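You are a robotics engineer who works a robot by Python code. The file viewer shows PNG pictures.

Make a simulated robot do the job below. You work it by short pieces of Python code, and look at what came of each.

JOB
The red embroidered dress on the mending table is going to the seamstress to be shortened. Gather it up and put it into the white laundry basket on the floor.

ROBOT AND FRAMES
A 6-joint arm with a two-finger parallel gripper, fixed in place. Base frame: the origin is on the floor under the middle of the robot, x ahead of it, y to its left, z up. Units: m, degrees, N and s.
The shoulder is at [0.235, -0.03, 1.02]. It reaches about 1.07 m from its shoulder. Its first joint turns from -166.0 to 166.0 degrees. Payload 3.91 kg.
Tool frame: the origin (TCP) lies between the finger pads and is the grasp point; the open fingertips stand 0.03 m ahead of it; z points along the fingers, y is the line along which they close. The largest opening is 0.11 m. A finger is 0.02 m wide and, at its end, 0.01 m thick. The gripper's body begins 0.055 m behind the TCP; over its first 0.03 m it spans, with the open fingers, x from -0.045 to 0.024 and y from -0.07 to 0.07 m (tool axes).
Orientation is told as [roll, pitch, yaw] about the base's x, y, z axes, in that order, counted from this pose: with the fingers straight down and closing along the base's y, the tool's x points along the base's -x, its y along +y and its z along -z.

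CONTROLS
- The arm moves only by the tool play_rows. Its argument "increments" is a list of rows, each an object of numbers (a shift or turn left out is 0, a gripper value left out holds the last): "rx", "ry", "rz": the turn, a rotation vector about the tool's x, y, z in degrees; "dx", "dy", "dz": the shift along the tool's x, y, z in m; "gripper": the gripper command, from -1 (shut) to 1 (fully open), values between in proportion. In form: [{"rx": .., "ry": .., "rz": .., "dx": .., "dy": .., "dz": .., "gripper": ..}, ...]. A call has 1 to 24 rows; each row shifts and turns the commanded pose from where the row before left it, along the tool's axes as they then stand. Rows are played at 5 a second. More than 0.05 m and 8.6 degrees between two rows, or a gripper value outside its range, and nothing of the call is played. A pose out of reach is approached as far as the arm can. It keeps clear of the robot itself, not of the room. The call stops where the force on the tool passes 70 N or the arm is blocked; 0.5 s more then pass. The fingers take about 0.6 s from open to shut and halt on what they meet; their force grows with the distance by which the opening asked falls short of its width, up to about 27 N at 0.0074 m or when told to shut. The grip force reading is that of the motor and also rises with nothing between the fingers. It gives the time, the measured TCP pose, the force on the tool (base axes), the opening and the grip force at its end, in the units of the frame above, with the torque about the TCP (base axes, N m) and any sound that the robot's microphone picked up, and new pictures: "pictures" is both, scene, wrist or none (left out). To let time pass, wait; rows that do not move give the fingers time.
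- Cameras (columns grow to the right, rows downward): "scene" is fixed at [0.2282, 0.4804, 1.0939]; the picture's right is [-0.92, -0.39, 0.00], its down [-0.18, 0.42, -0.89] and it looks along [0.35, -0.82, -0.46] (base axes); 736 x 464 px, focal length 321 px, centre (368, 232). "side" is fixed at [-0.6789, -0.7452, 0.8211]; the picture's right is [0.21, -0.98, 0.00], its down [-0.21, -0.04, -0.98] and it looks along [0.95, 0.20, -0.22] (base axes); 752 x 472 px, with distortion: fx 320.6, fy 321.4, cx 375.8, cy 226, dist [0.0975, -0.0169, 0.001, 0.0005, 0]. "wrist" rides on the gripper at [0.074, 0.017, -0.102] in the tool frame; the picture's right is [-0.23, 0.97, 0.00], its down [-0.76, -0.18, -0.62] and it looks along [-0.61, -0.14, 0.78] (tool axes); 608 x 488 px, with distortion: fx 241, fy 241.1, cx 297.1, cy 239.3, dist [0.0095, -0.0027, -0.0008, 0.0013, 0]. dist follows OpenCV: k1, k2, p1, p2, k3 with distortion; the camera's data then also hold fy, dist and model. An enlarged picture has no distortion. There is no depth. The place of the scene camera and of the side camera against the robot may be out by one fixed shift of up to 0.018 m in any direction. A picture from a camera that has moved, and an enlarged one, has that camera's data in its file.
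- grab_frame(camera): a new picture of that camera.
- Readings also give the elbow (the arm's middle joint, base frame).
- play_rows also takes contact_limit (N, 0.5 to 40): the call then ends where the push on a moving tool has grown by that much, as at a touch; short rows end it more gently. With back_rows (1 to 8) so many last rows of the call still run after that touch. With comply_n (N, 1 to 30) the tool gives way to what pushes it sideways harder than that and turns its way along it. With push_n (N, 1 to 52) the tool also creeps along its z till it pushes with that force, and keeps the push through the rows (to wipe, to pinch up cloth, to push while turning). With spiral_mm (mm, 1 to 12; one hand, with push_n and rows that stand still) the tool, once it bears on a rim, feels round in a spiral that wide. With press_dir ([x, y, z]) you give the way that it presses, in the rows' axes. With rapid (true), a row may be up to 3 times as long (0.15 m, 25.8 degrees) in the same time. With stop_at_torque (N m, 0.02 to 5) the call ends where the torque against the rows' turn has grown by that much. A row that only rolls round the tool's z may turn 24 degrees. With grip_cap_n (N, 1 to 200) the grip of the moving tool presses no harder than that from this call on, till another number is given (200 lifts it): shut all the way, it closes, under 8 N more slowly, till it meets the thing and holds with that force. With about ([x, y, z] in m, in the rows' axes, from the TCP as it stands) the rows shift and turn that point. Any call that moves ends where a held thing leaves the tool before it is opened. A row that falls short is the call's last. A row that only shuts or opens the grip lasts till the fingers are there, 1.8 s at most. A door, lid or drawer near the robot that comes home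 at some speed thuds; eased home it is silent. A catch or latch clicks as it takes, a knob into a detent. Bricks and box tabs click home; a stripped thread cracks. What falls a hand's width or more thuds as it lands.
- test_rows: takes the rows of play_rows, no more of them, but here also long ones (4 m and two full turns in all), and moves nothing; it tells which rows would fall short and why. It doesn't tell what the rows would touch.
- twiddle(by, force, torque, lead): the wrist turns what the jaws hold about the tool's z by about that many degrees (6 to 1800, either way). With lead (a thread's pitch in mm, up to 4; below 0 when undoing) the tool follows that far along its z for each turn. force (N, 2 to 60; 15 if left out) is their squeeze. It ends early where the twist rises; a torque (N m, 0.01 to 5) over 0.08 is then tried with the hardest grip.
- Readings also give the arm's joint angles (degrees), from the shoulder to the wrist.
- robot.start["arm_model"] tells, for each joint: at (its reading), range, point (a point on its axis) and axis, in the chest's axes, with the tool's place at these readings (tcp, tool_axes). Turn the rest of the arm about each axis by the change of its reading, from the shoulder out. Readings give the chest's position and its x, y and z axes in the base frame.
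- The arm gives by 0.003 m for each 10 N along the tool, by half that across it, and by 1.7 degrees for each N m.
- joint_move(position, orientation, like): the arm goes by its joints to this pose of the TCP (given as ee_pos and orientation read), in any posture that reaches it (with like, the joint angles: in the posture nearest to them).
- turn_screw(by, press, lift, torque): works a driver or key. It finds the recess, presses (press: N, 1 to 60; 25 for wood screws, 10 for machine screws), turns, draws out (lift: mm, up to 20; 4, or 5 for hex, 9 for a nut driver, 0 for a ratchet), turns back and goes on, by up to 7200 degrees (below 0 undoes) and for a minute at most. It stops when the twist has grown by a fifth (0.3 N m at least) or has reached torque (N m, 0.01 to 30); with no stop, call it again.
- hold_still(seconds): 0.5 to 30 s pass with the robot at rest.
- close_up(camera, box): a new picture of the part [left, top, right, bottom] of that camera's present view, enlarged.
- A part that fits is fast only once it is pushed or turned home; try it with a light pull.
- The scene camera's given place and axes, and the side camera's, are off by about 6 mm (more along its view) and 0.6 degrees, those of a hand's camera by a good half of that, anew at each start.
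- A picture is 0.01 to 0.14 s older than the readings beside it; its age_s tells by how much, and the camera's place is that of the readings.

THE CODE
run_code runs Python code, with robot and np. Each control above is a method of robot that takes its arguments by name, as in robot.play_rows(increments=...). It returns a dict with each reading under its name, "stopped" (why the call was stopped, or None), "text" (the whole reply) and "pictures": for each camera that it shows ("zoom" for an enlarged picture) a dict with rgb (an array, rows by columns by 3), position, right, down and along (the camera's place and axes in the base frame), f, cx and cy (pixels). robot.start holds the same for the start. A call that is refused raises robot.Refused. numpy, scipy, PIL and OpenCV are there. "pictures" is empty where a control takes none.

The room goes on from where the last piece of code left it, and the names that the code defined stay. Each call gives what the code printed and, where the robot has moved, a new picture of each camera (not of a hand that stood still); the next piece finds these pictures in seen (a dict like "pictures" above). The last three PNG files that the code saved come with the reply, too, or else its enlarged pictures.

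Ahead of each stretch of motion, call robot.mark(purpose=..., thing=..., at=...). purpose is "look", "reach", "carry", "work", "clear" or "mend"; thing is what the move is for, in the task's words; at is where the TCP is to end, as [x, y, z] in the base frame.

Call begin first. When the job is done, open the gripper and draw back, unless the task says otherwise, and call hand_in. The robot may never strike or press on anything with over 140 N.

Request:
begin()

```text
The code runs in /workdir/runs/start0.
time: 0.0
ee_pos: [-0.0179, -0.5598, 1.0423]
orientation: [0.0, 0.1, -0.1]
contact_force: [-0.2, 1.0, 0.0]
wrist_torque: [0.01, -0.04, -0.01]
finger_gap: 0.1101
grip_force: 0.1
joint angles: [115.5, 20.1, 0.0, 97.6, 0.0, 62.3, -115.5]
elbow: [0.1523, -0.1998, 1.4091]
chest position: [0.2349, 0.0004, 1.0199]
chest axes: [[1.0, 0.0, -0.0001], [0.0, 1.0, 0.0001], [0.0001, -0.0001, 1.0]]
at 0 s; pictures: scene, wrist, side
```

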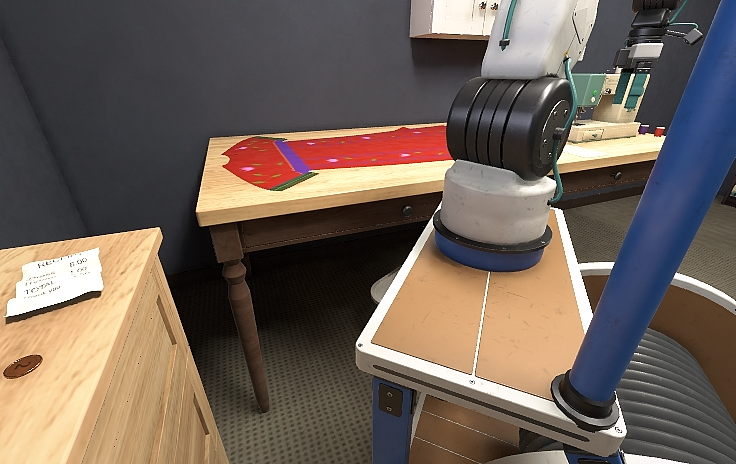

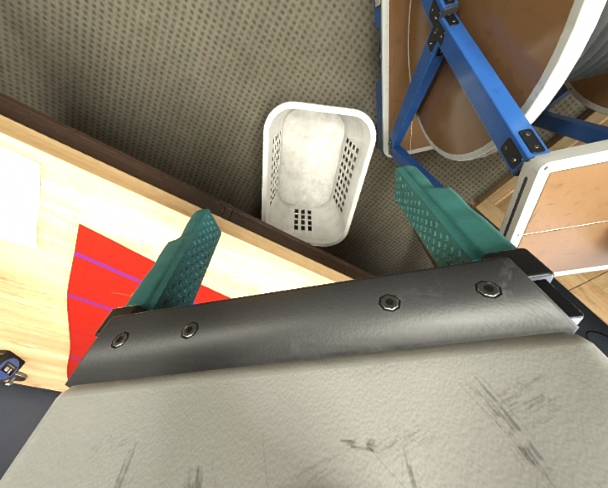

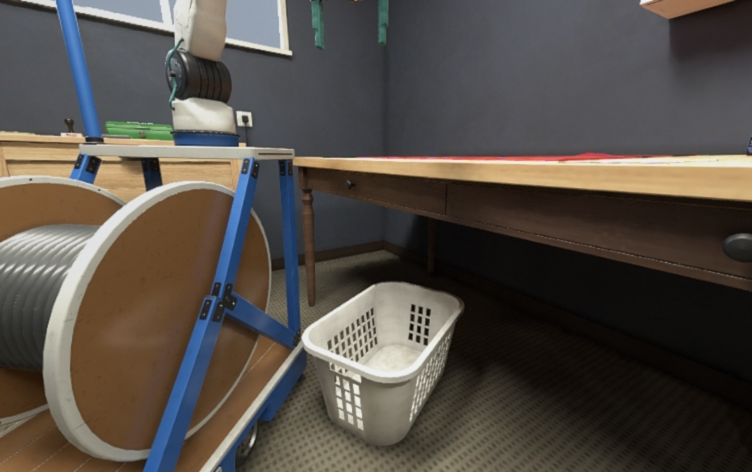

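```python
import pprint
s=robot.start
print(s.keys())
for k,v in s.items():
    if k not in('pictures',): print(k, v)
for c,p in s['pictures'].items():
    print(c,{k:v for k,v in p.items() if k!='rgb'})
from PIL import Image
for c,p in s['pictures'].items():
    im=Image.fromarray(p['rgb']); im.resize((im.width*2,im.height*2),Image.LANCZOS).save(c+'0.png')
```

```text
dict_keys(['stopped', 'text', 'time', 'ee_pos', 'orientation', 'contact_force', 'wrist_torque', 'finger_gap', 'grip_force', 'joint angles', 'elbow', 'chest position', 'chest axes', 'pictures', 'arm_model'])
stopped None
text time: 0.0
ee_pos: [-0.0179, -0.5598, 1.0423]
orientation: [0.0, 0.1, -0.1]
contact_force: [-0.2, 1.0, 0.0]
wrist_torque: [0.01, -0.04, -0.01]
finger_gap: 0.1101
grip_force: 0.1
joint angles: [115.5, 20.1, 0.0, 97.6, 0.0, 62.3, -115.5]
elbow: [0.1523, -0.1998, 1.4091]
chest position: [0.2349, 0.0004, 1.0199]
chest axes: [[1.0, 0.0, -0.0001], [0.0, 1.0, 0.0001], [0.0001, -0.0001, 1.0]]
time 0.0
ee_pos [-0.0179, -0.5598, 1.0423]
orientation [0.0, 0.1, -0.1]
contact_force [-0.2, 1.0, 0.0]
wrist_torque [0.01, -0.04, -0.01]
finger_gap 0.1101
grip_force 0.1
joint angles [115.5, 20.1, 0.0, 97.6, 0.0, 62.3, -115.5]
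elbow [0.1523, -0.1998, 1.4091]
chest position [0.2349, 0.0004, 1.0199]
chest axes [[1.0, 0.0, -0.0001], [0.0, 1.0, 0.0001], [0.0001, -0.0001, 1.0]]
arm_model {'at': [115.53, 20.09, 0.0, 97.58, -0.02, 62.32, -115.51], 'range': [[-164.0, 164.0], [-84.0, 118.0], [0.0, 0.0], [2.0, 147.0], [-164.0, 164.0], [-115.0, 115.0], [-172.0, 172.0]], 'point': [[0.0, -0.0299, -0.1499], [-0.0001, -0.0299, 0.0001], [-0.0192, -0.0699, 0.1212], [-0.0805, -0.1982, 0.3897], [-0.1413, -0.3255, 0.3625], [-0.2529, -0.5592, 0.2268], [-0.2529, -0.5592, 0.1568]], 'axis': [[0.0001, -0.0001, -1.0], [0.9024, -0.4309, 0.0001], [0.0, 0.0, 0.0], [0.9024, -0.4309, 0.0001], [-0.3816, -0.7993, -0.4643], [0.9025, -0.4308, -0.0003], [-0.0004, -0.0002, -1.0]], 'slides': [False, False, False, False, False, False, False], 'tcp': [-0.2529, -0.5593, 0.0218], 'tool_axes': [[-1.0, 0.0, 0.0004], [0.0, 1.0, -0.0002], [-0.0004, -0.0002, -1.0]]}
scene {'position': array([0.2282, 0.4804, 1.0939]), 'right': array([-0.9216, -0.3882,  0.    ]), 'down': array([-0.1775,  0.4214, -0.8893]), 'along': array([ 0.3452, -0.8196, -0.4572]), 'f': 320.9, 'cx': 368.0, 'cy': 232.0, 'age_s': 0.055}
wrist {'position': array([-0.0922, -0.5419,  1.1435]), 'right': array([0.2271, 0.9738, 0.001 ]), 'down': array([ 0.7614, -0.1782,  0.6233]), 'along': array([ 0.6071, -0.1409, -0.782 ]), 'f': 241.0, 'cx': 297.1, 'cy': 239.3, 'fy': 241.1, 'dist': array([ 0.0095, -0.0027, -0.0008,  0.0013,  0.    ]), 'model': 'radial', 'age_s': 0.054}
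side {'position': array([-0.6789, -0.7452,  0.8211]), 'right': array([ 0.2056, -0.9786,  0.    ]), 'down': array([-0.2141, -0.045 , -0.9758]), 'along': array([ 0.9549,  0.2007, -0.2188]), 'f': 320.6, 'cx': 375.8, 'cy': 226.0, 'fy': 321.4, 'dist': array([ 0.0975, -0.0169,  0.001 ,  0.0005,  0.    ]), 'model': 'radial', 'age_s': 0.092}
at 0 s; pictures: scene0.png, wrist0.png, side0.png
```

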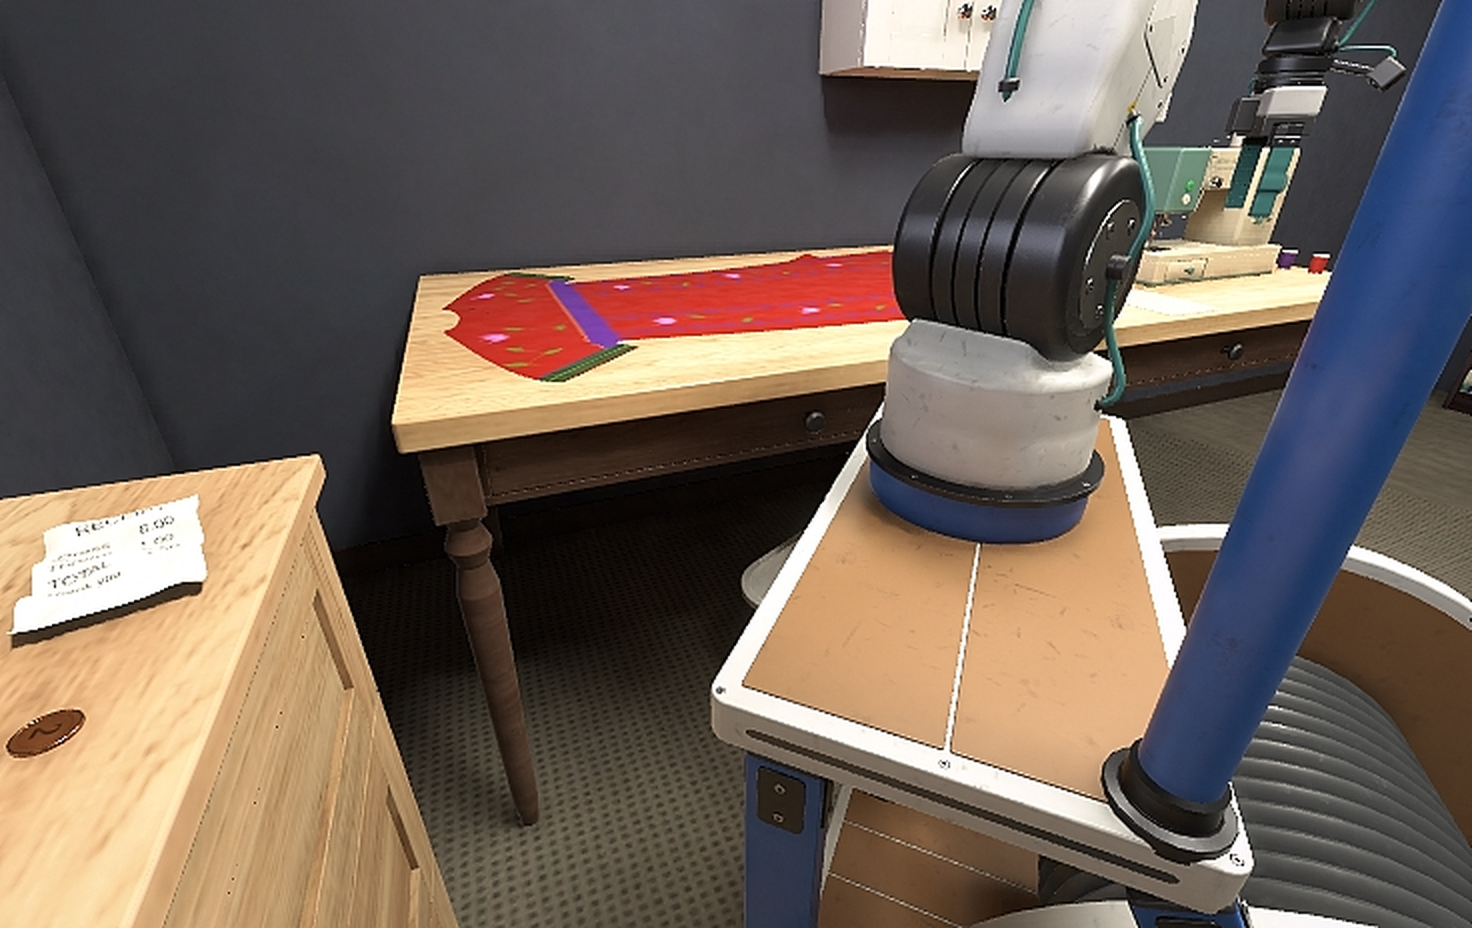

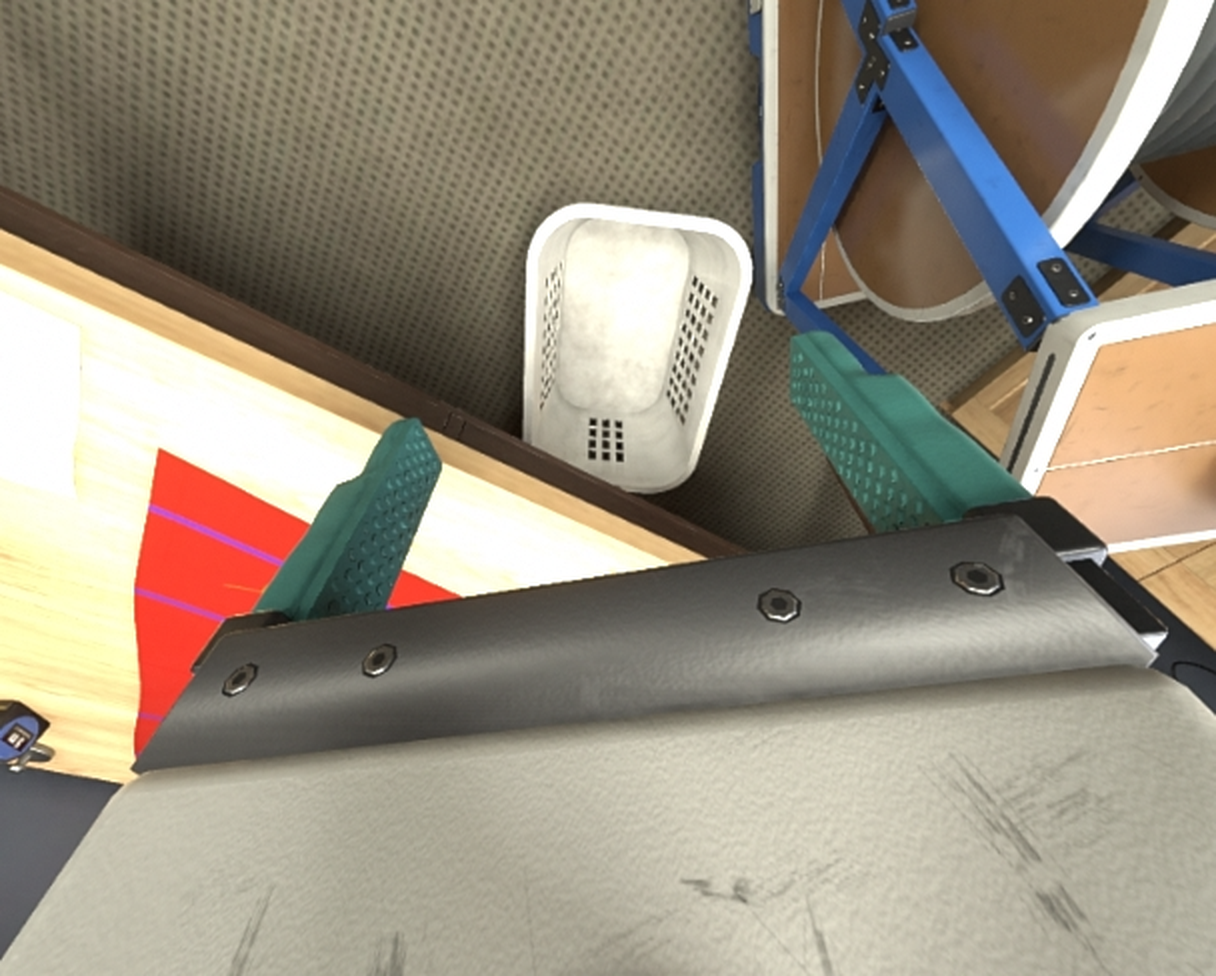

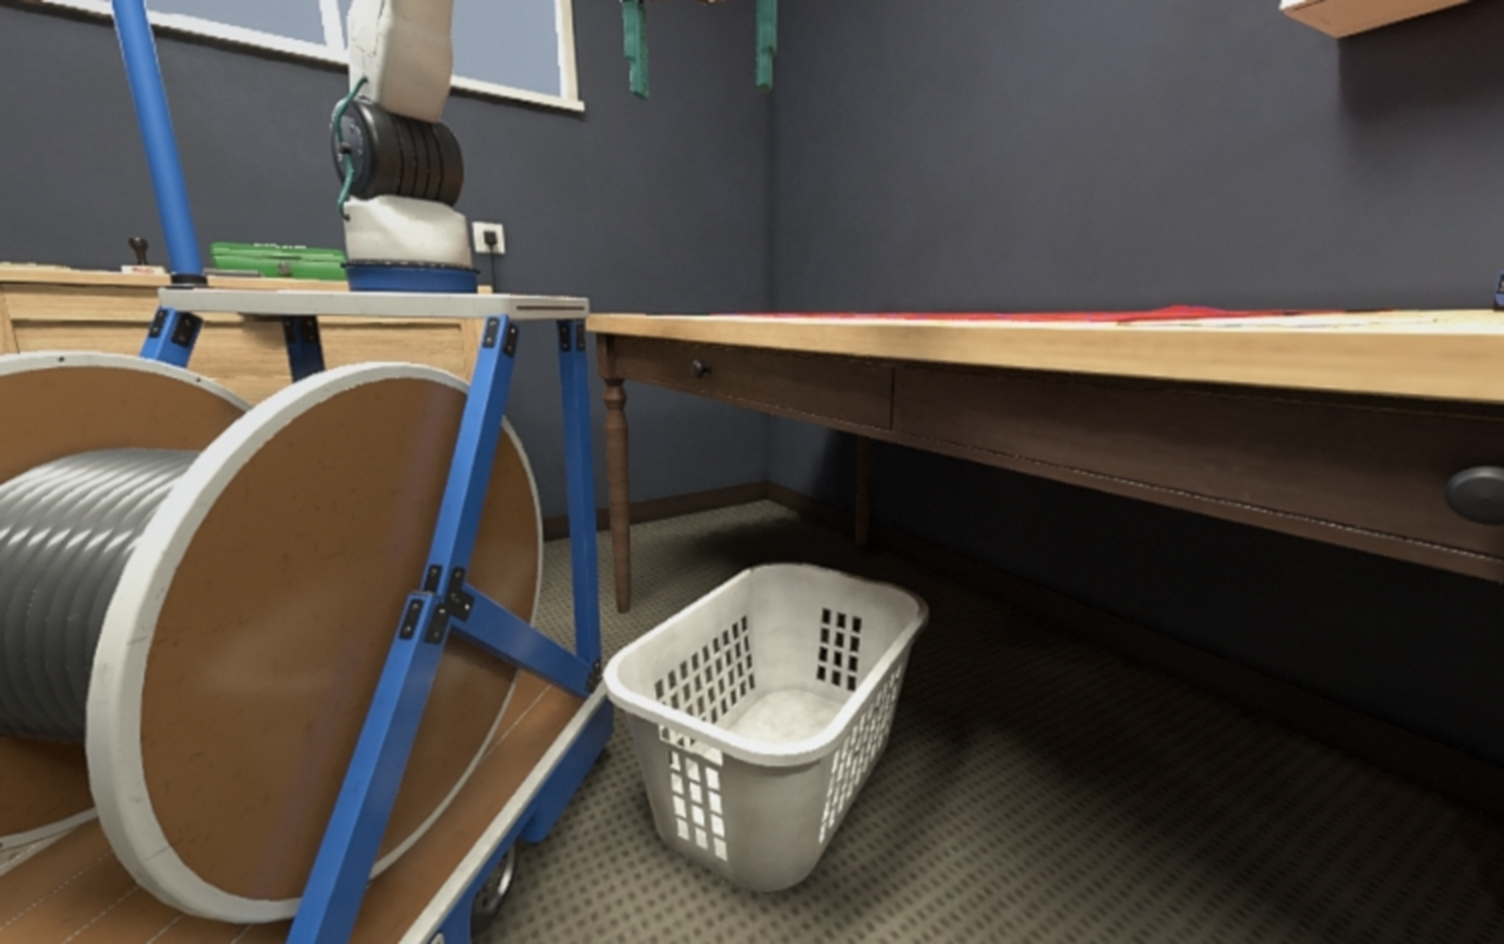

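```python
import cv2
from scipy.spatial.transform import Rotation as Rot
def ray(p,u,v):
    K=np.array([[p['f'],0,p['cx']],[0,p.get('fy',p['f']),p['cy']],[0,0,1.]])
    d=p.get('dist',None)
    if d is None: d=np.zeros(5)
    n=cv2.undistortPoints(np.array([[[u,v]]],float),K,np.array(d,float))[0,0]
    r=np.array(p['right'])*n[0]+np.array(p['down'])*n[1]+np.array(p['along'])
    return np.array(p['position']),r/np.linalg.norm(r)
def onz(p,u,v,z):
    o,r=ray(p,u,v); return o+r*(z-o[2])/r[2]
def proj(p,X):
    X=np.atleast_2d(np.array(X,float))-p['position']
    c=np.stack([X@p['right'],X@p['down'],X@p['along']],1)
    K=np.array([[p['f'],0,p['cx']],[0,p.get('fy',p['f']),p['cy']],[0,0,1.]])
    d=p.get('dist',None)
    if d is None: d=np.zeros(5)
    uv=cv2.projectPoints(c,np.zeros(3),np.zeros(3),K,np.array(d,float))[0][:,0]
    return uv
def tri(*obs):
    A=np.zeros((3,3));b=np.zeros(3)
    rs=[ray(*o) for o in obs]
    for o,r in rs:
        M=np.eye(3)-np.outer(r,r);A+=M;b+=M@o
    X=np.linalg.solve(A,b)
    return X,[float(np.linalg.norm(np.cross(X-o,r))) for o,r in rs]
P0=s['pictures']
z1=robot.close_up(camera='scene',box=[190,100,460,240])
z2=robot.close_up(camera='side',box=[280,260,490,460])
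z3=robot.close_up(camera='side',box=[480,120,752,200])
for z in(z1,z2,z3): print({k:v for k,v in z['pictures']['zoom'].items() if k!='rgb'}, z['pictures']['zoom']['rgb'].shape)
```

```text
{'position': array([0.2282, 0.4804, 1.0939]), 'right': array([-0.9216, -0.3882,  0.    ]), 'down': array([-0.1775,  0.4214, -0.8893]), 'along': array([ 0.3452, -0.8196, -0.4572]), 'f': 874.8, 'cx': 485.2, 'cy': 401.0, 'age_s': 0.055} (464, 736, 3)
{'position': array([-0.6789, -0.7452,  0.8211]), 'right': array([ 0.2056, -0.9786,  0.    ]), 'down': array([-0.2141, -0.045 , -0.9758]), 'along': array([ 0.9549,  0.2007, -0.2188]), 'f': 796.5, 'cx': 353.9, 'cy': -83.2, 'age_s': 0.092} (472, 752, 3)
{'position': array([-0.6789, -0.7452,  0.8211]), 'right': array([ 0.2056, -0.9786,  0.    ]), 'down': array([-0.2141, -0.045 , -0.9758]), 'along': array([ 0.9549,  0.2007, -0.2188]), 'f': 995.0, 'cx': -317.3, 'cy': 434.1, 'age_s': 0.092} (472, 752, 3)
at 0 s; pictures: 002_zoom.png, 003_zoom.png, 004_zoom.png
```

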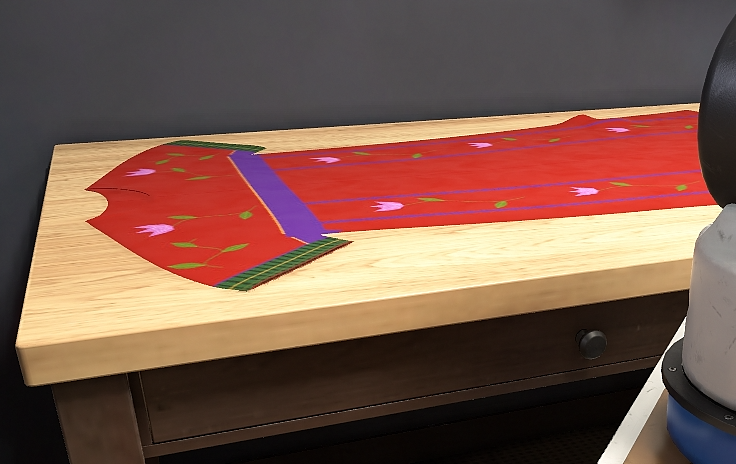

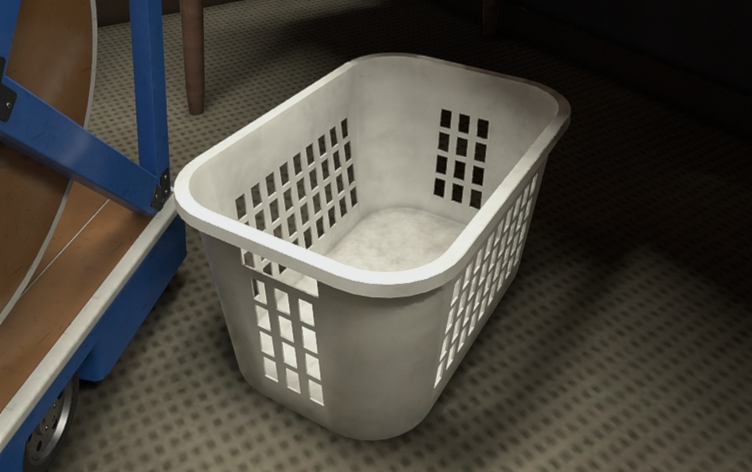

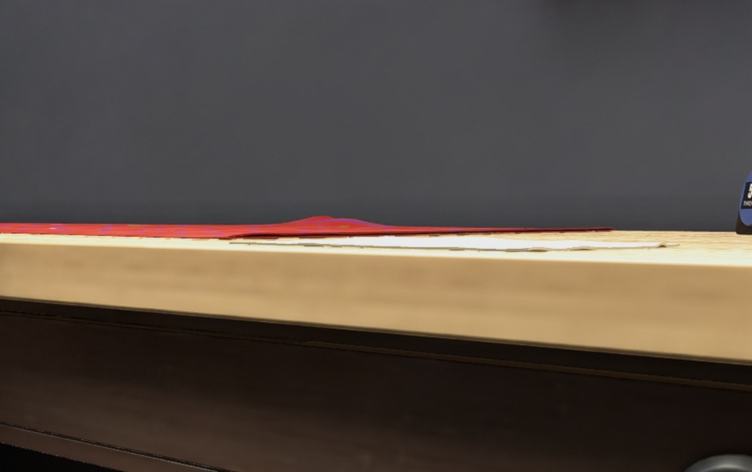

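```python
sc,wr,sd=P0['scene'],P0['wrist'],P0['side']
Z1=z1['pictures']['zoom'];Z2=z2['pictures']['zoom'];Z3=z3['pictures']['zoom']
print('knob',tri((sc,407,211),(sd,349.5,184)))
print('hem corner',tri((wr,79.5,224.5),(Z3,225,237)))
print('leg foot',tri((sc,263,411),(sd,311.5,305)))
print('ridge',tri((Z1,583,115),(Z3,320,216)))
for z in (0.78,0.79,0.80):
    print(z)
    for n,(p,u,v) in dict(tcorner=(Z1,17,347),tcornerfar=(Z1,54,146),tedge=(Z1,690,257),tedge2=(sc,660,149),wedge1=(wr,0,128),wedge2=(wr,330,283),neck1=(Z1,86,221),neck2=(Z1,85,190),sl1a=(Z1,245,291),sl1b=(Z1,352,242),sl2a=(Z1,178,141),sl2b=(Z1,266,149),pit1=(Z1,323,234),pit2=(Z1,255,153),n=(Z1,715,204),f=(Z1,697,111),hem1=(wr,79.5,224.5),hemm=(wr,67,300),hem2=(wr,67,380),side=(wr,228,298),paper=(wr,39,162),paper2=(wr,37,248),tape=(wr,15,370)).items():
        print('  ',n,onz(p,u,v,z).round(3))
def topdown(p,z,x0=-0.6,x1=1.2,y0=-1.5,y1=0.3,res=0.002):
    xs=np.arange(x1,x0,-res);ys=np.arange(y1,y0,-res)
    X,Y=np.meshgrid(xs,ys,indexing='ij')
    W=np.stack([X.ravel(),Y.ravel(),np.full(X.size,z)],1)
    d=(W-p['position']); c=np.stack([d@p['right'],d@p['down'],d@p['along']],1)
    x=c[:,0]/c[:,2];y=c[:,1]/c[:,2]
    k=p.get('dist',np.zeros(5)); r2=x*x+y*y
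    f=1+k[0]*r2+k[1]*r2*r2
    u=(x*f+2*k[2]*x*y+k[3]*(r2+2*x*x))*p['f']+p['cx'];v=(y*f+k[2]*(r2+2*y*y)+2*k[3]*x*y)*p.get('fy',p['f'])+p['cy']
    bad=(c[:,2]<0.02)|(r2>3);u[bad]=-1
    im=cv2.remap(p['rgb'],u.reshape(X.shape).astype('f4'),v.reshape(X.shape).astype('f4'),cv2.INTER_LINEAR)
    im=np.ascontiguousarray(im)
    for gx in np.arange(np.ceil(x0*10)/10,x1,0.1):
        r=int((x1-gx)/res);cv2.line(im,(0,r),(im.shape[1],r),(0,200,255),1);cv2.putText(im,'%.1f'%gx,(2,r-2),0,0.4,(0,255,0))
    for gy in np.arange(np.ceil(y0*10)/10,y1,0.1):
        r=int((y1-gy)/res);cv2.line(im,(r,0),(r,im.shape[0]),(0,200,255),1);cv2.putText(im,'%.1f'%gy,(r+2,12),0,0.4,(0,255,0))
    return im
Image.fromarray(topdown(sc,0.795)).save('td_sc.png')
Image.fromarray(topdown(wr,0.795)).save('td_wr.png')
```

```text
knob (array([ 0.47021863, -0.4017038 ,  0.7067178 ]), [0.0059209668603678305, 0.005920966860367476])
hem corner (array([ 0.0553626 , -0.95921547,  0.8039484 ]), [0.0003731109354833114, 0.0003731109354833088])
leg foot (array([ 0.86436308, -0.05161298, -0.00208256]), [0.007030992242234831, 0.007030992242234772])
ridge (array([ 0.75241656, -1.26954315,  0.808958  ]), [0.006058754941377377, 0.0060587549413771155])
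0.78
   tcorner [ 0.891 -0.017  0.78 ]
   tcornerfar [ 1.578 -0.71   0.78 ]
   tedge [ 0.388 -0.509  0.78 ]
   tedge2 [-0.39  -1.291  0.78 ]
   wedge1 [-0.099 -0.969  0.78 ]
   wedge2 [ 0.33  -0.564  0.78 ]
   neck1 [ 1.147 -0.354  0.78 ]
   neck2 [ 1.275 -0.481  0.78 ]
   sl1a [ 0.792 -0.216  0.78 ]
   sl1b [ 0.778 -0.409  0.78 ]
   sl2a [ 1.402 -0.835  0.78 ]
   sl2b [ 1.208 -0.837  0.78 ]
   pit1 [ 0.829 -0.424  0.78 ]
   pit2 [ 1.205 -0.801  0.78 ]
   n [ 0.403 -0.761  0.78 ]
   f [ 0.578 -1.556  0.78 ]
   hem1 [ 0.066 -0.988  0.78 ]
   hemm [ 0.246 -1.188  0.78 ]
   hem2 [ 0.629 -1.556  0.78 ]
   side [ 0.327 -0.809  0.78 ]
   paper [-0.047 -0.958  0.78 ]
   paper2 [ 0.095 -1.113  0.78 ]
   tape [ 0.522 -1.662  0.78 ]
0.79
   tcorner [ 0.87  -0.001  0.79 ]
   tcornerfar [ 1.535 -0.673  0.79 ]
   tedge [ 0.383 -0.478  0.79 ]
   tedge2 [-0.37  -1.234  0.79 ]
   wedge1 [-0.099 -0.957  0.79 ]
   wedge2 [ 0.318 -0.563  0.79 ]
   neck1 [ 1.117 -0.328  0.79 ]
   neck2 [ 1.242 -0.451  0.79 ]
   sl1a [ 0.774 -0.194  0.79 ]
   sl1b [ 0.761 -0.38   0.79 ]
   sl2a [ 1.365 -0.793  0.79 ]
   sl2b [ 1.176 -0.795  0.79 ]
   pit1 [ 0.81  -0.395  0.79 ]
   pit2 [ 1.174 -0.76   0.79 ]
   n [ 0.397 -0.722  0.79 ]
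   f [ 0.567 -1.491  0.79 ]
   hem1 [ 0.061 -0.976  0.79 ]
   hemm [ 0.237 -1.17   0.79 ]
   hem2 [ 0.61  -1.528  0.79 ]
   side [ 0.316 -0.802  0.79 ]
   paper [-0.048 -0.947  0.79 ]
   paper2 [ 0.09  -1.098  0.79 ]
   tape [ 0.505 -1.631  0.79 ]
0.8
   tcorner [0.849 0.014 0.8  ]
   tcornerfar [ 1.492 -0.635  0.8  ]
   tedge [ 0.378 -0.446  0.8  ]
   tedge2 [-0.351 -1.178  0.8  ]
   wedge1 [-0.099 -0.945  0.8  ]
   wedge2 [ 0.306 -0.563  0.8  ]
   neck1 [ 1.088 -0.301  0.8  ]
   neck2 [ 1.209 -0.42   0.8  ]
   sl1a [ 0.756 -0.171  0.8  ]
   sl1b [ 0.743 -0.352  0.8  ]
   sl2a [ 1.328 -0.752  0.8  ]
   sl2b [ 1.145 -0.753  0.8  ]
   pit1 [ 0.791 -0.366  0.8  ]
   pit2 [ 1.143 -0.719  0.8  ]
   n [ 0.392 -0.682  0.8  ]
   f [ 0.556 -1.426  0.8  ]
   hem1 [ 0.057 -0.963  0.8  ]
   hemm [ 0.227 -1.153  0.8  ]
   hem2 [ 0.59 -1.5   0.8 ]
   side [ 0.304 -0.795  0.8  ]
   paper [-0.049 -0.935  0.8  ]
   paper2 [ 0.084 -1.082  0.8  ]
   tape [ 0.489 -1.6    0.8  ]
at 0 s; pictures: td_sc.png, td_wr.png
```

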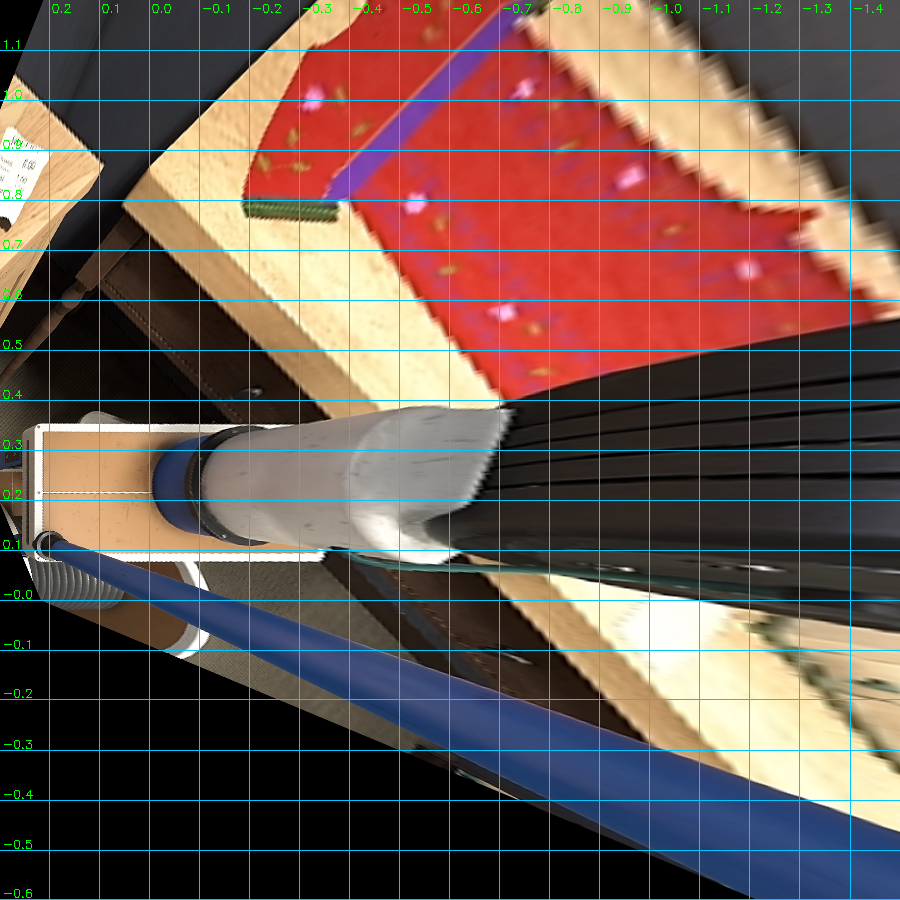

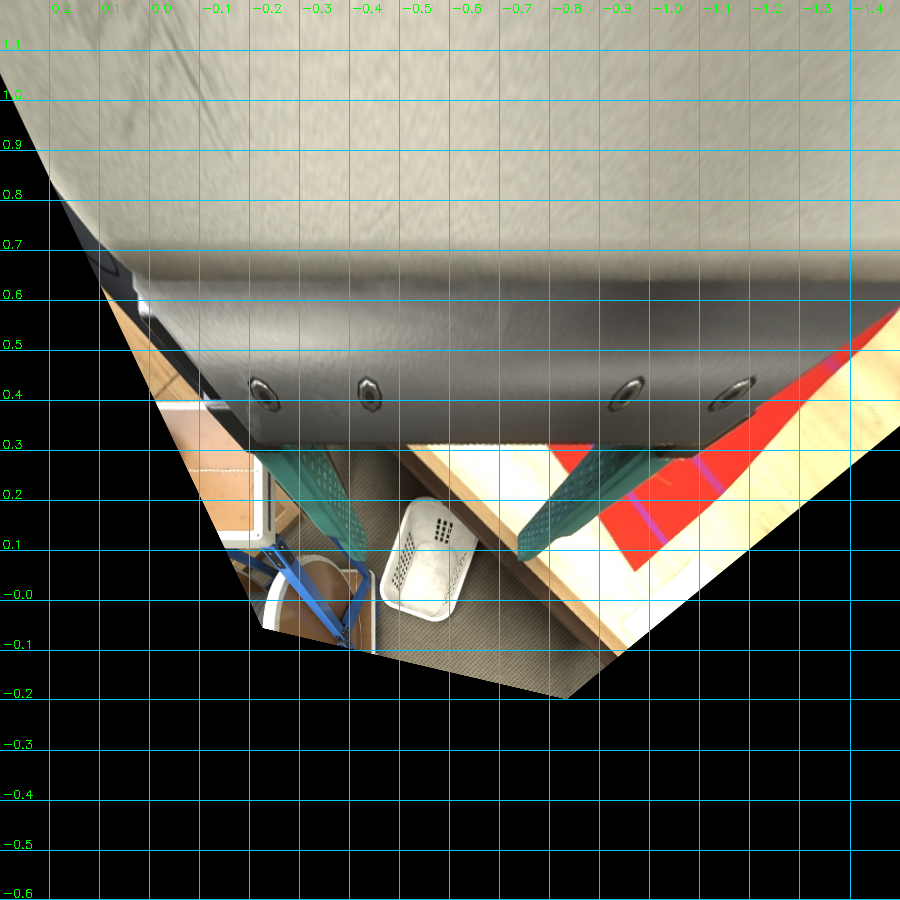

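```python
z4=robot.close_up(camera='wrist',box=[230,85,420,265]);Z4=z4['pictures']['zoom']
Image.fromarray(Z4['rgb']).save('z4.png')
ims=[]
for z in (0.28,0.31,0.34):
    a=topdown(Z4,z,-0.2,0.7,-1.0,-0.1,0.002);b=topdown(Z2,z,-0.2,0.7,-1.0,-0.1,0.002)
    ims.append(np.vstack([a,b,(a//2+b//2)]))
Image.fromarray(np.hstack(ims)).save('bk.png')
```

```text
at 0 s; pictures: z4.png, bk.png
```

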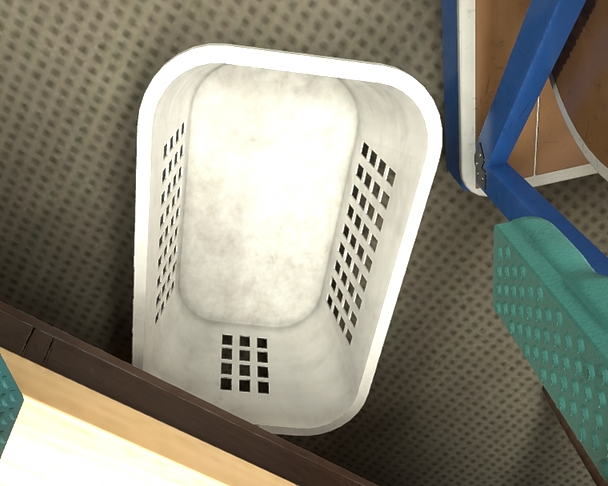

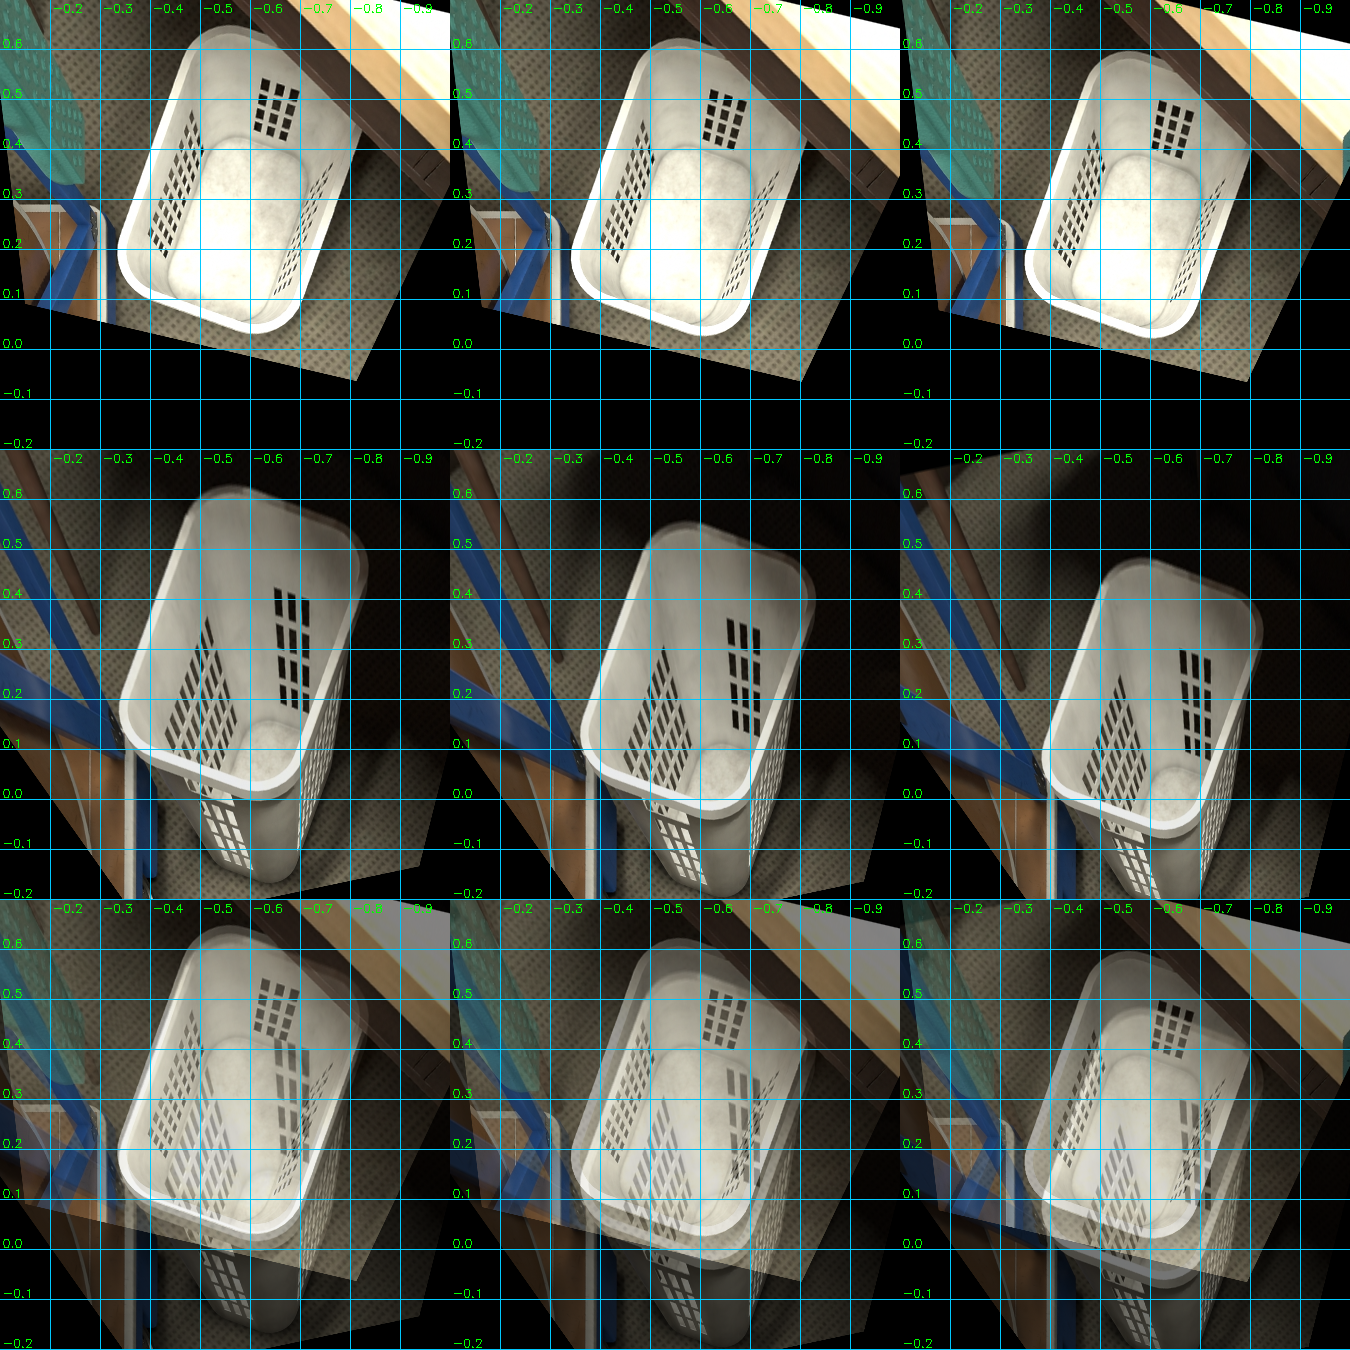

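```python
from scipy.spatial.transform import Slerp
from scipy.interpolate import CubicSpline, PchipInterpolator
R0=np.diag([-1.,1,-1])
def Rof(o): return Rot.from_euler('xyz',o,degrees=True).as_matrix()@R0
def ori(R): return Rot.from_matrix(R@R0.T).as_euler('xyz',degrees=True)
def ab(a,b,z): return np.array([(a+b)*.70711,(a-b)*.70711,z])
def toab(p): return np.array([(p[0]+p[1])*.70711,(p[0]-p[1])*.70711,p[2]])
def path(p0,R_0,wps,step=0.045,rstep=7.5,ease=2,n=None):
    P=np.array([p0]+[w[0] for w in wps],float);Rs=Rot.from_matrix([R_0]+[w[1] for w in wps])
    seg=[max(np.linalg.norm(P[i+1]-P[i])/step,np.degrees((Rs[i].inv()*Rs[i+1]).magnitude())/rstep,1e-3) for i in range(len(P)-1)]
    t=np.r_[0,np.cumsum(seg)]
    f=PchipInterpolator(t,P) if len(P)>2 else (lambda x:P[0]+np.outer(x/t[-1],P[1]-P[0]))
    sl=Slerp(t,Rs)
    tt=np.linspace(0,t[-1],600);pp=f(tt);rr=sl(tt)
    c=np.r_[0,np.cumsum(np.maximum(np.linalg.norm(np.diff(pp,axis=0),axis=1)/step,np.degrees((rr[:-1].inv()*rr[1:]).magnitude())/rstep))]
    if n is None: n=int(np.ceil(c[-1]+ease))
    w=np.array([min(1,(i+1)/(ease+1),(n-i)/(ease+1)) for i in range(n)]);cs=np.r_[0,np.cumsum(w)]/w.sum()*c[-1]
    ts=np.clip(np.interp(cs,c,tt),0,t[-1])
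    return f(ts),sl(ts).as_matrix()
def torows(pp,rr,grip=None):
    rows=[]
    for i in range(len(pp)-1):
        d=rr[i].T@(pp[i+1]-pp[i]);v=Rot.from_matrix(rr[i].T@rr[i+1]).as_rotvec(degrees=True)
        r=dict(dx=float(d[0]),dy=float(d[1]),dz=float(d[2]),rx=float(v[0]),ry=float(v[1]),rz=float(v[2]))
        if grip is not None:r['gripper']=grip
        rows.append(r)
    return rows
last=s
def plan(wps,**k):
    return torows(*path(np.array(last['ee_pos']),Rof(last['orientation']),wps,**k))
def longrows(wps):
    return torows(np.array([last['ee_pos']]+[w[0] for w in wps]),[Rof(last['orientation'])]+[w[1] for w in wps])
Rg=Rof([0,-6,-45]);print(Rg)
G=ab(-0.08,1.0,0.825);pre=G-Rg[:,2]*0.05
print(G,pre)
print('cab',tri((sc,410,37),(sd,669,18)),tri((sc,432,34),(sd,641,4)))
Rv=Rof([0,0,-45])
print(robot.test_rows(increments=longrows([(pre,Rg),(G+[0,0,-0.02],Rg),(ab(-0.1,0.88,1.15),Rg),(ab(-0.16,0.68,1.42),Rg),(np.array([0.22,-0.52,1.5]),Rg),(np.array([0.22,-0.52,1.0]),Rv),(np.array([0.2,-0.5,0.7]),Rv),(np.array([0.2,-0.5,0.45]),Rv),(np.array([0.3,-0.56,0.42]),Rof([0,-35,-35]))]))['text'])
rows=plan([(pre+np.array([-0.09,0.035,0.085]),Rof([0,-5,-42])),(pre,Rg)]);print(len(rows));print(robot.test_rows(increments=rows)['text'])
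```

```text
[[-7.03233176e-01  7.07106781e-01  7.39127852e-02]
 [ 7.03233176e-01  7.07106781e-01 -7.39127852e-02]
 [-1.04528463e-01  6.93889390e-18 -9.94521895e-01]]
[ 0.6505412 -0.7636788  0.825    ] [ 0.64684556 -0.75998316  0.87472609]
cab (array([ 0.79452466, -1.44472583,  1.24208689]), [0.006270155082360843, 0.00627015508236078]) (array([ 0.64100379, -1.29315453,  1.24182365]), [0.008040042949891432, 0.008040042949891305])
would fall short: row 5, 9 (row 5: joint 5 at its end (1 is at the shoulder); short by 0.058 m and 0.0 degrees; another posture of the arm reaches the last pose)
19
every row is in reach
at 0 s; pictures: scene, wrist, side
```

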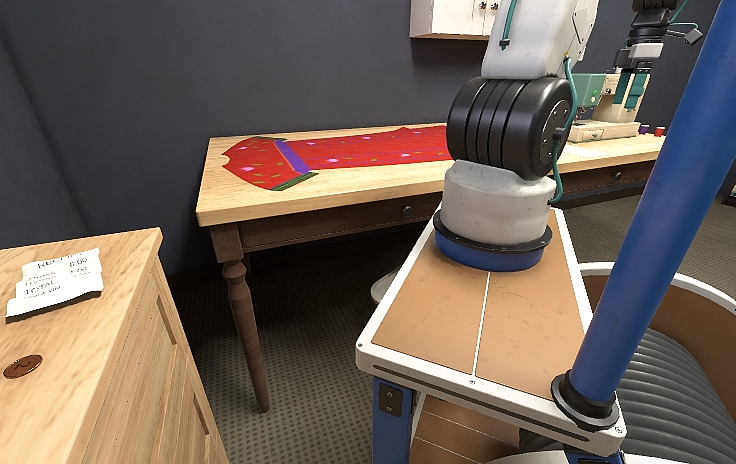

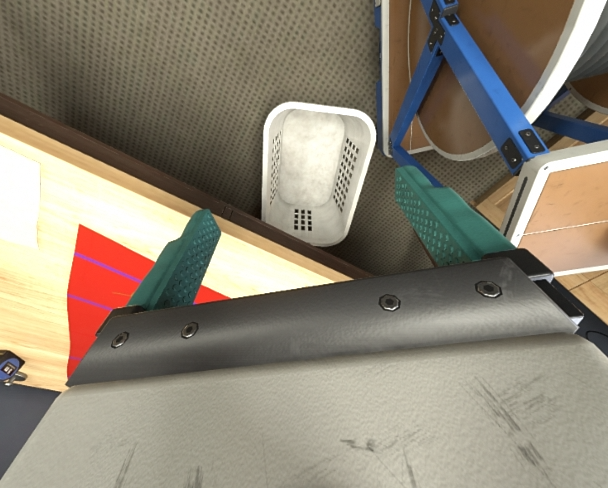

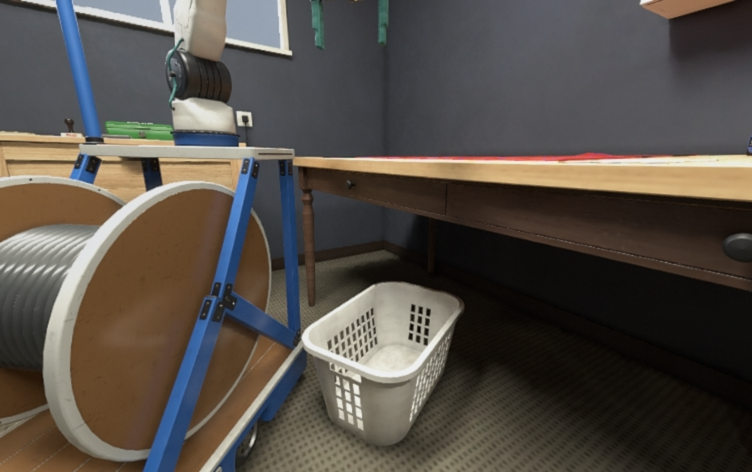

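```python
robot.mark(purpose='reach',thing='red embroidered dress',at=G.tolist())
last=robot.play_rows(increments=rows);print(last['text'])
```

```text
time: 4.3
ee_pos: [0.6487, -0.7584, 0.875]
orientation: [0.0, -5.7, -44.9]
contact_force: [0.6, -0.8, 0.3]
wrist_torque: [-0.02, -0.03, 0.02]
finger_gap: 0.1101
grip_force: 0.1
joint angles: [60.8, 61.8, 0.0, 48.1, 1.7, 64.5, -16.6]
elbow: [0.4287, -0.3783, 1.1878]
joints allow a turn about the tool's z of: [190.0, -150.0]
chest position: [0.2349, 0.0003, 1.0199]
chest axes: [[1.0, 0.0, -0.0001], [0.0, 1.0, 0.0002], [0.0001, -0.0002, 1.0]]
at 4 s; pictures: scene, wrist, side
```

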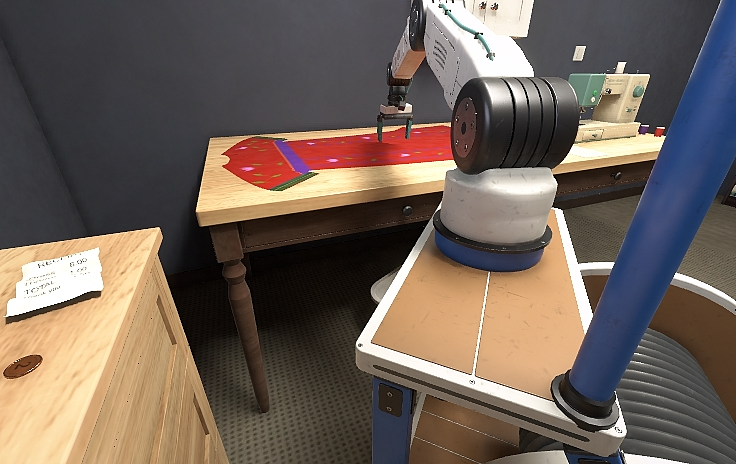

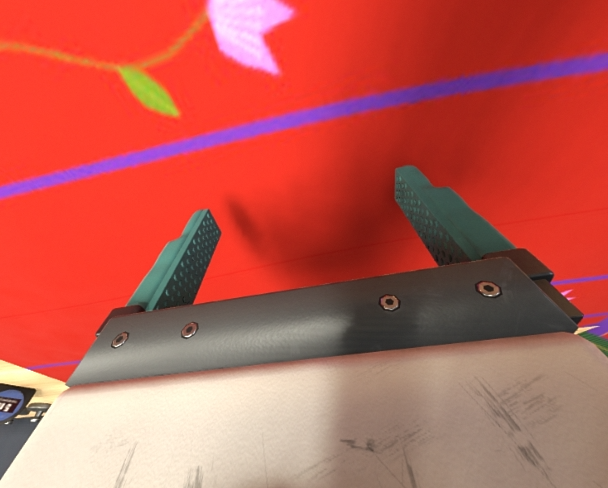

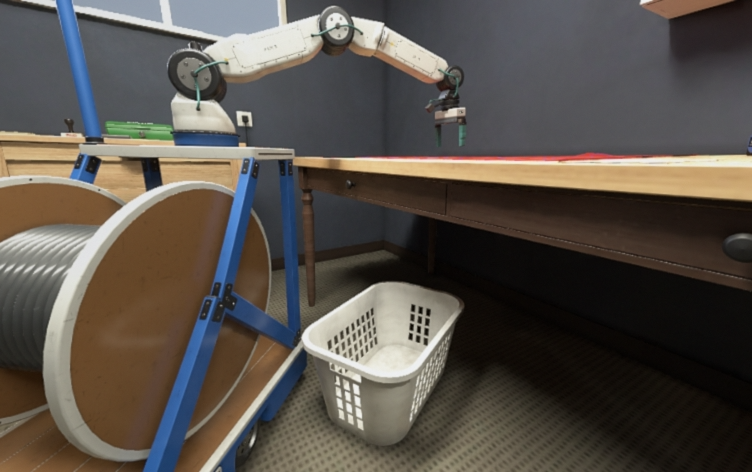

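```python
w=seen['wrist']
for uv in [(540,218),(50,307),(300,120),(255,35)]: print(uv,toab(onz(w,*uv,0.797)).round(3))
print('flower',tri((w,245,25),(Z1,584,191)))
for b in (1.01,1.02,1.03,1.04): print(b,robot.test_rows(increments=longrows([(ab(-0.08,b,0.805),Rg)]))['text'])
```

```text
(540, 218) [0.132 1.103 0.797]
(50, 307) [-0.437  1.116  0.797]
(300, 120) [-0.068  0.966  0.797]
(255, 35) [-0.083  0.918  0.797]
flower (array([ 0.5810445 , -0.7080056 ,  0.79299276]), [0.003183855514894342, 0.003183855514894219])
1.01 every row is in reach
1.02 every row is in reach
1.03 every row is in reach
1.04 every row is in reach
at 4 s; pictures: scene, wrist, side
```

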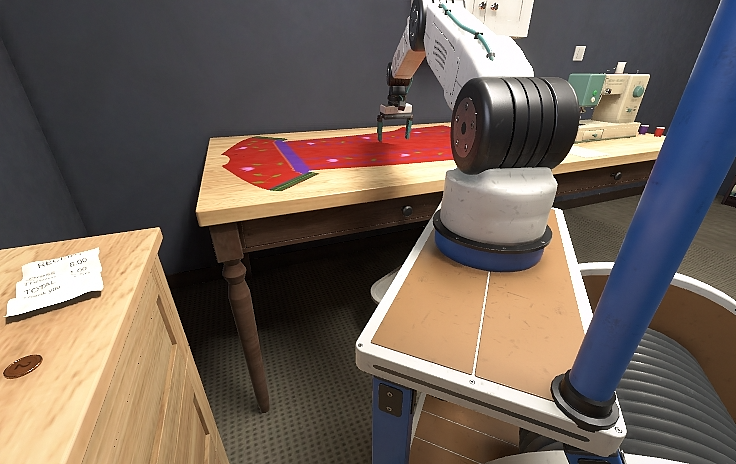

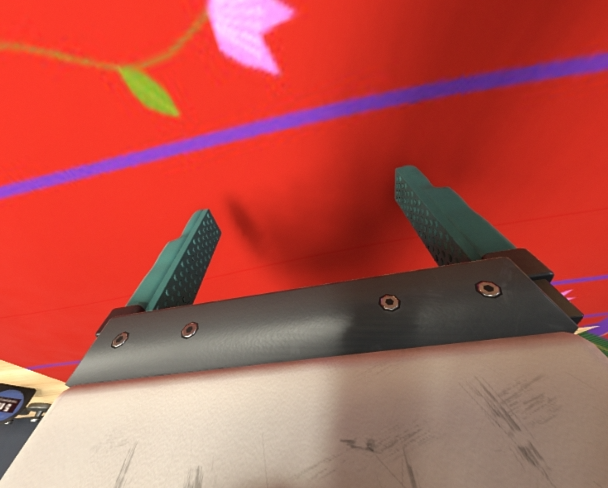

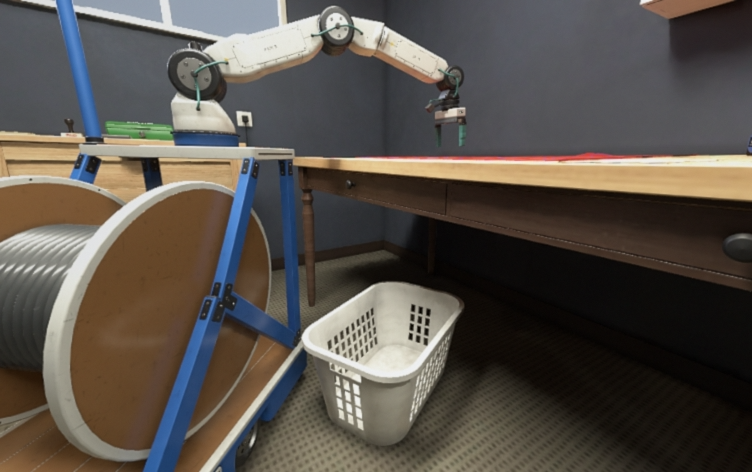

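```python
G=ab(-0.08,1.027,0.822)
robot.mark(purpose='reach',thing='red embroidered dress',at=G.tolist())
last=robot.play_rows(increments=plan([(ab(-0.08,1.025,0.842),Rg)],n=3));print(last['ee_pos'],last['contact_force'])
last=robot.play_rows(increments=[dict(dz=0.004)]*9,contact_limit=4);print(last['text'])
```

```text
[0.6675, -0.7815, 0.8415] [-1.7, -0.7, 0.9]
time: 6.8
ee_pos: [0.6675, -0.7817, 0.8316]
orientation: [0.2, -6.3, -44.9]
contact_force: [1.1, 0.5, 2.6]
wrist_torque: [0.03, 0.04, 0.0]
finger_gap: 0.1101
grip_force: 0.0
joint angles: [60.5, 71.8, 0.0, 34.1, 2.0, 68.2, -16.3]
elbow: [0.4457, -0.3977, 1.1144]
joints allow a turn about the tool's z of: [180.0, -150.0]
chest position: [0.2349, 0.0004, 1.0199]
chest axes: [[1.0, 0.0, 0.0], [0.0, 1.0, 0.0001], [0.0, -0.0001, 1.0]]
stopped in row 4: the force on the tool changed by as much as was asked; the commanded pose now lies on the row's line, as far along as the tool got
at 7 s; pictures: scene, wrist, side
```

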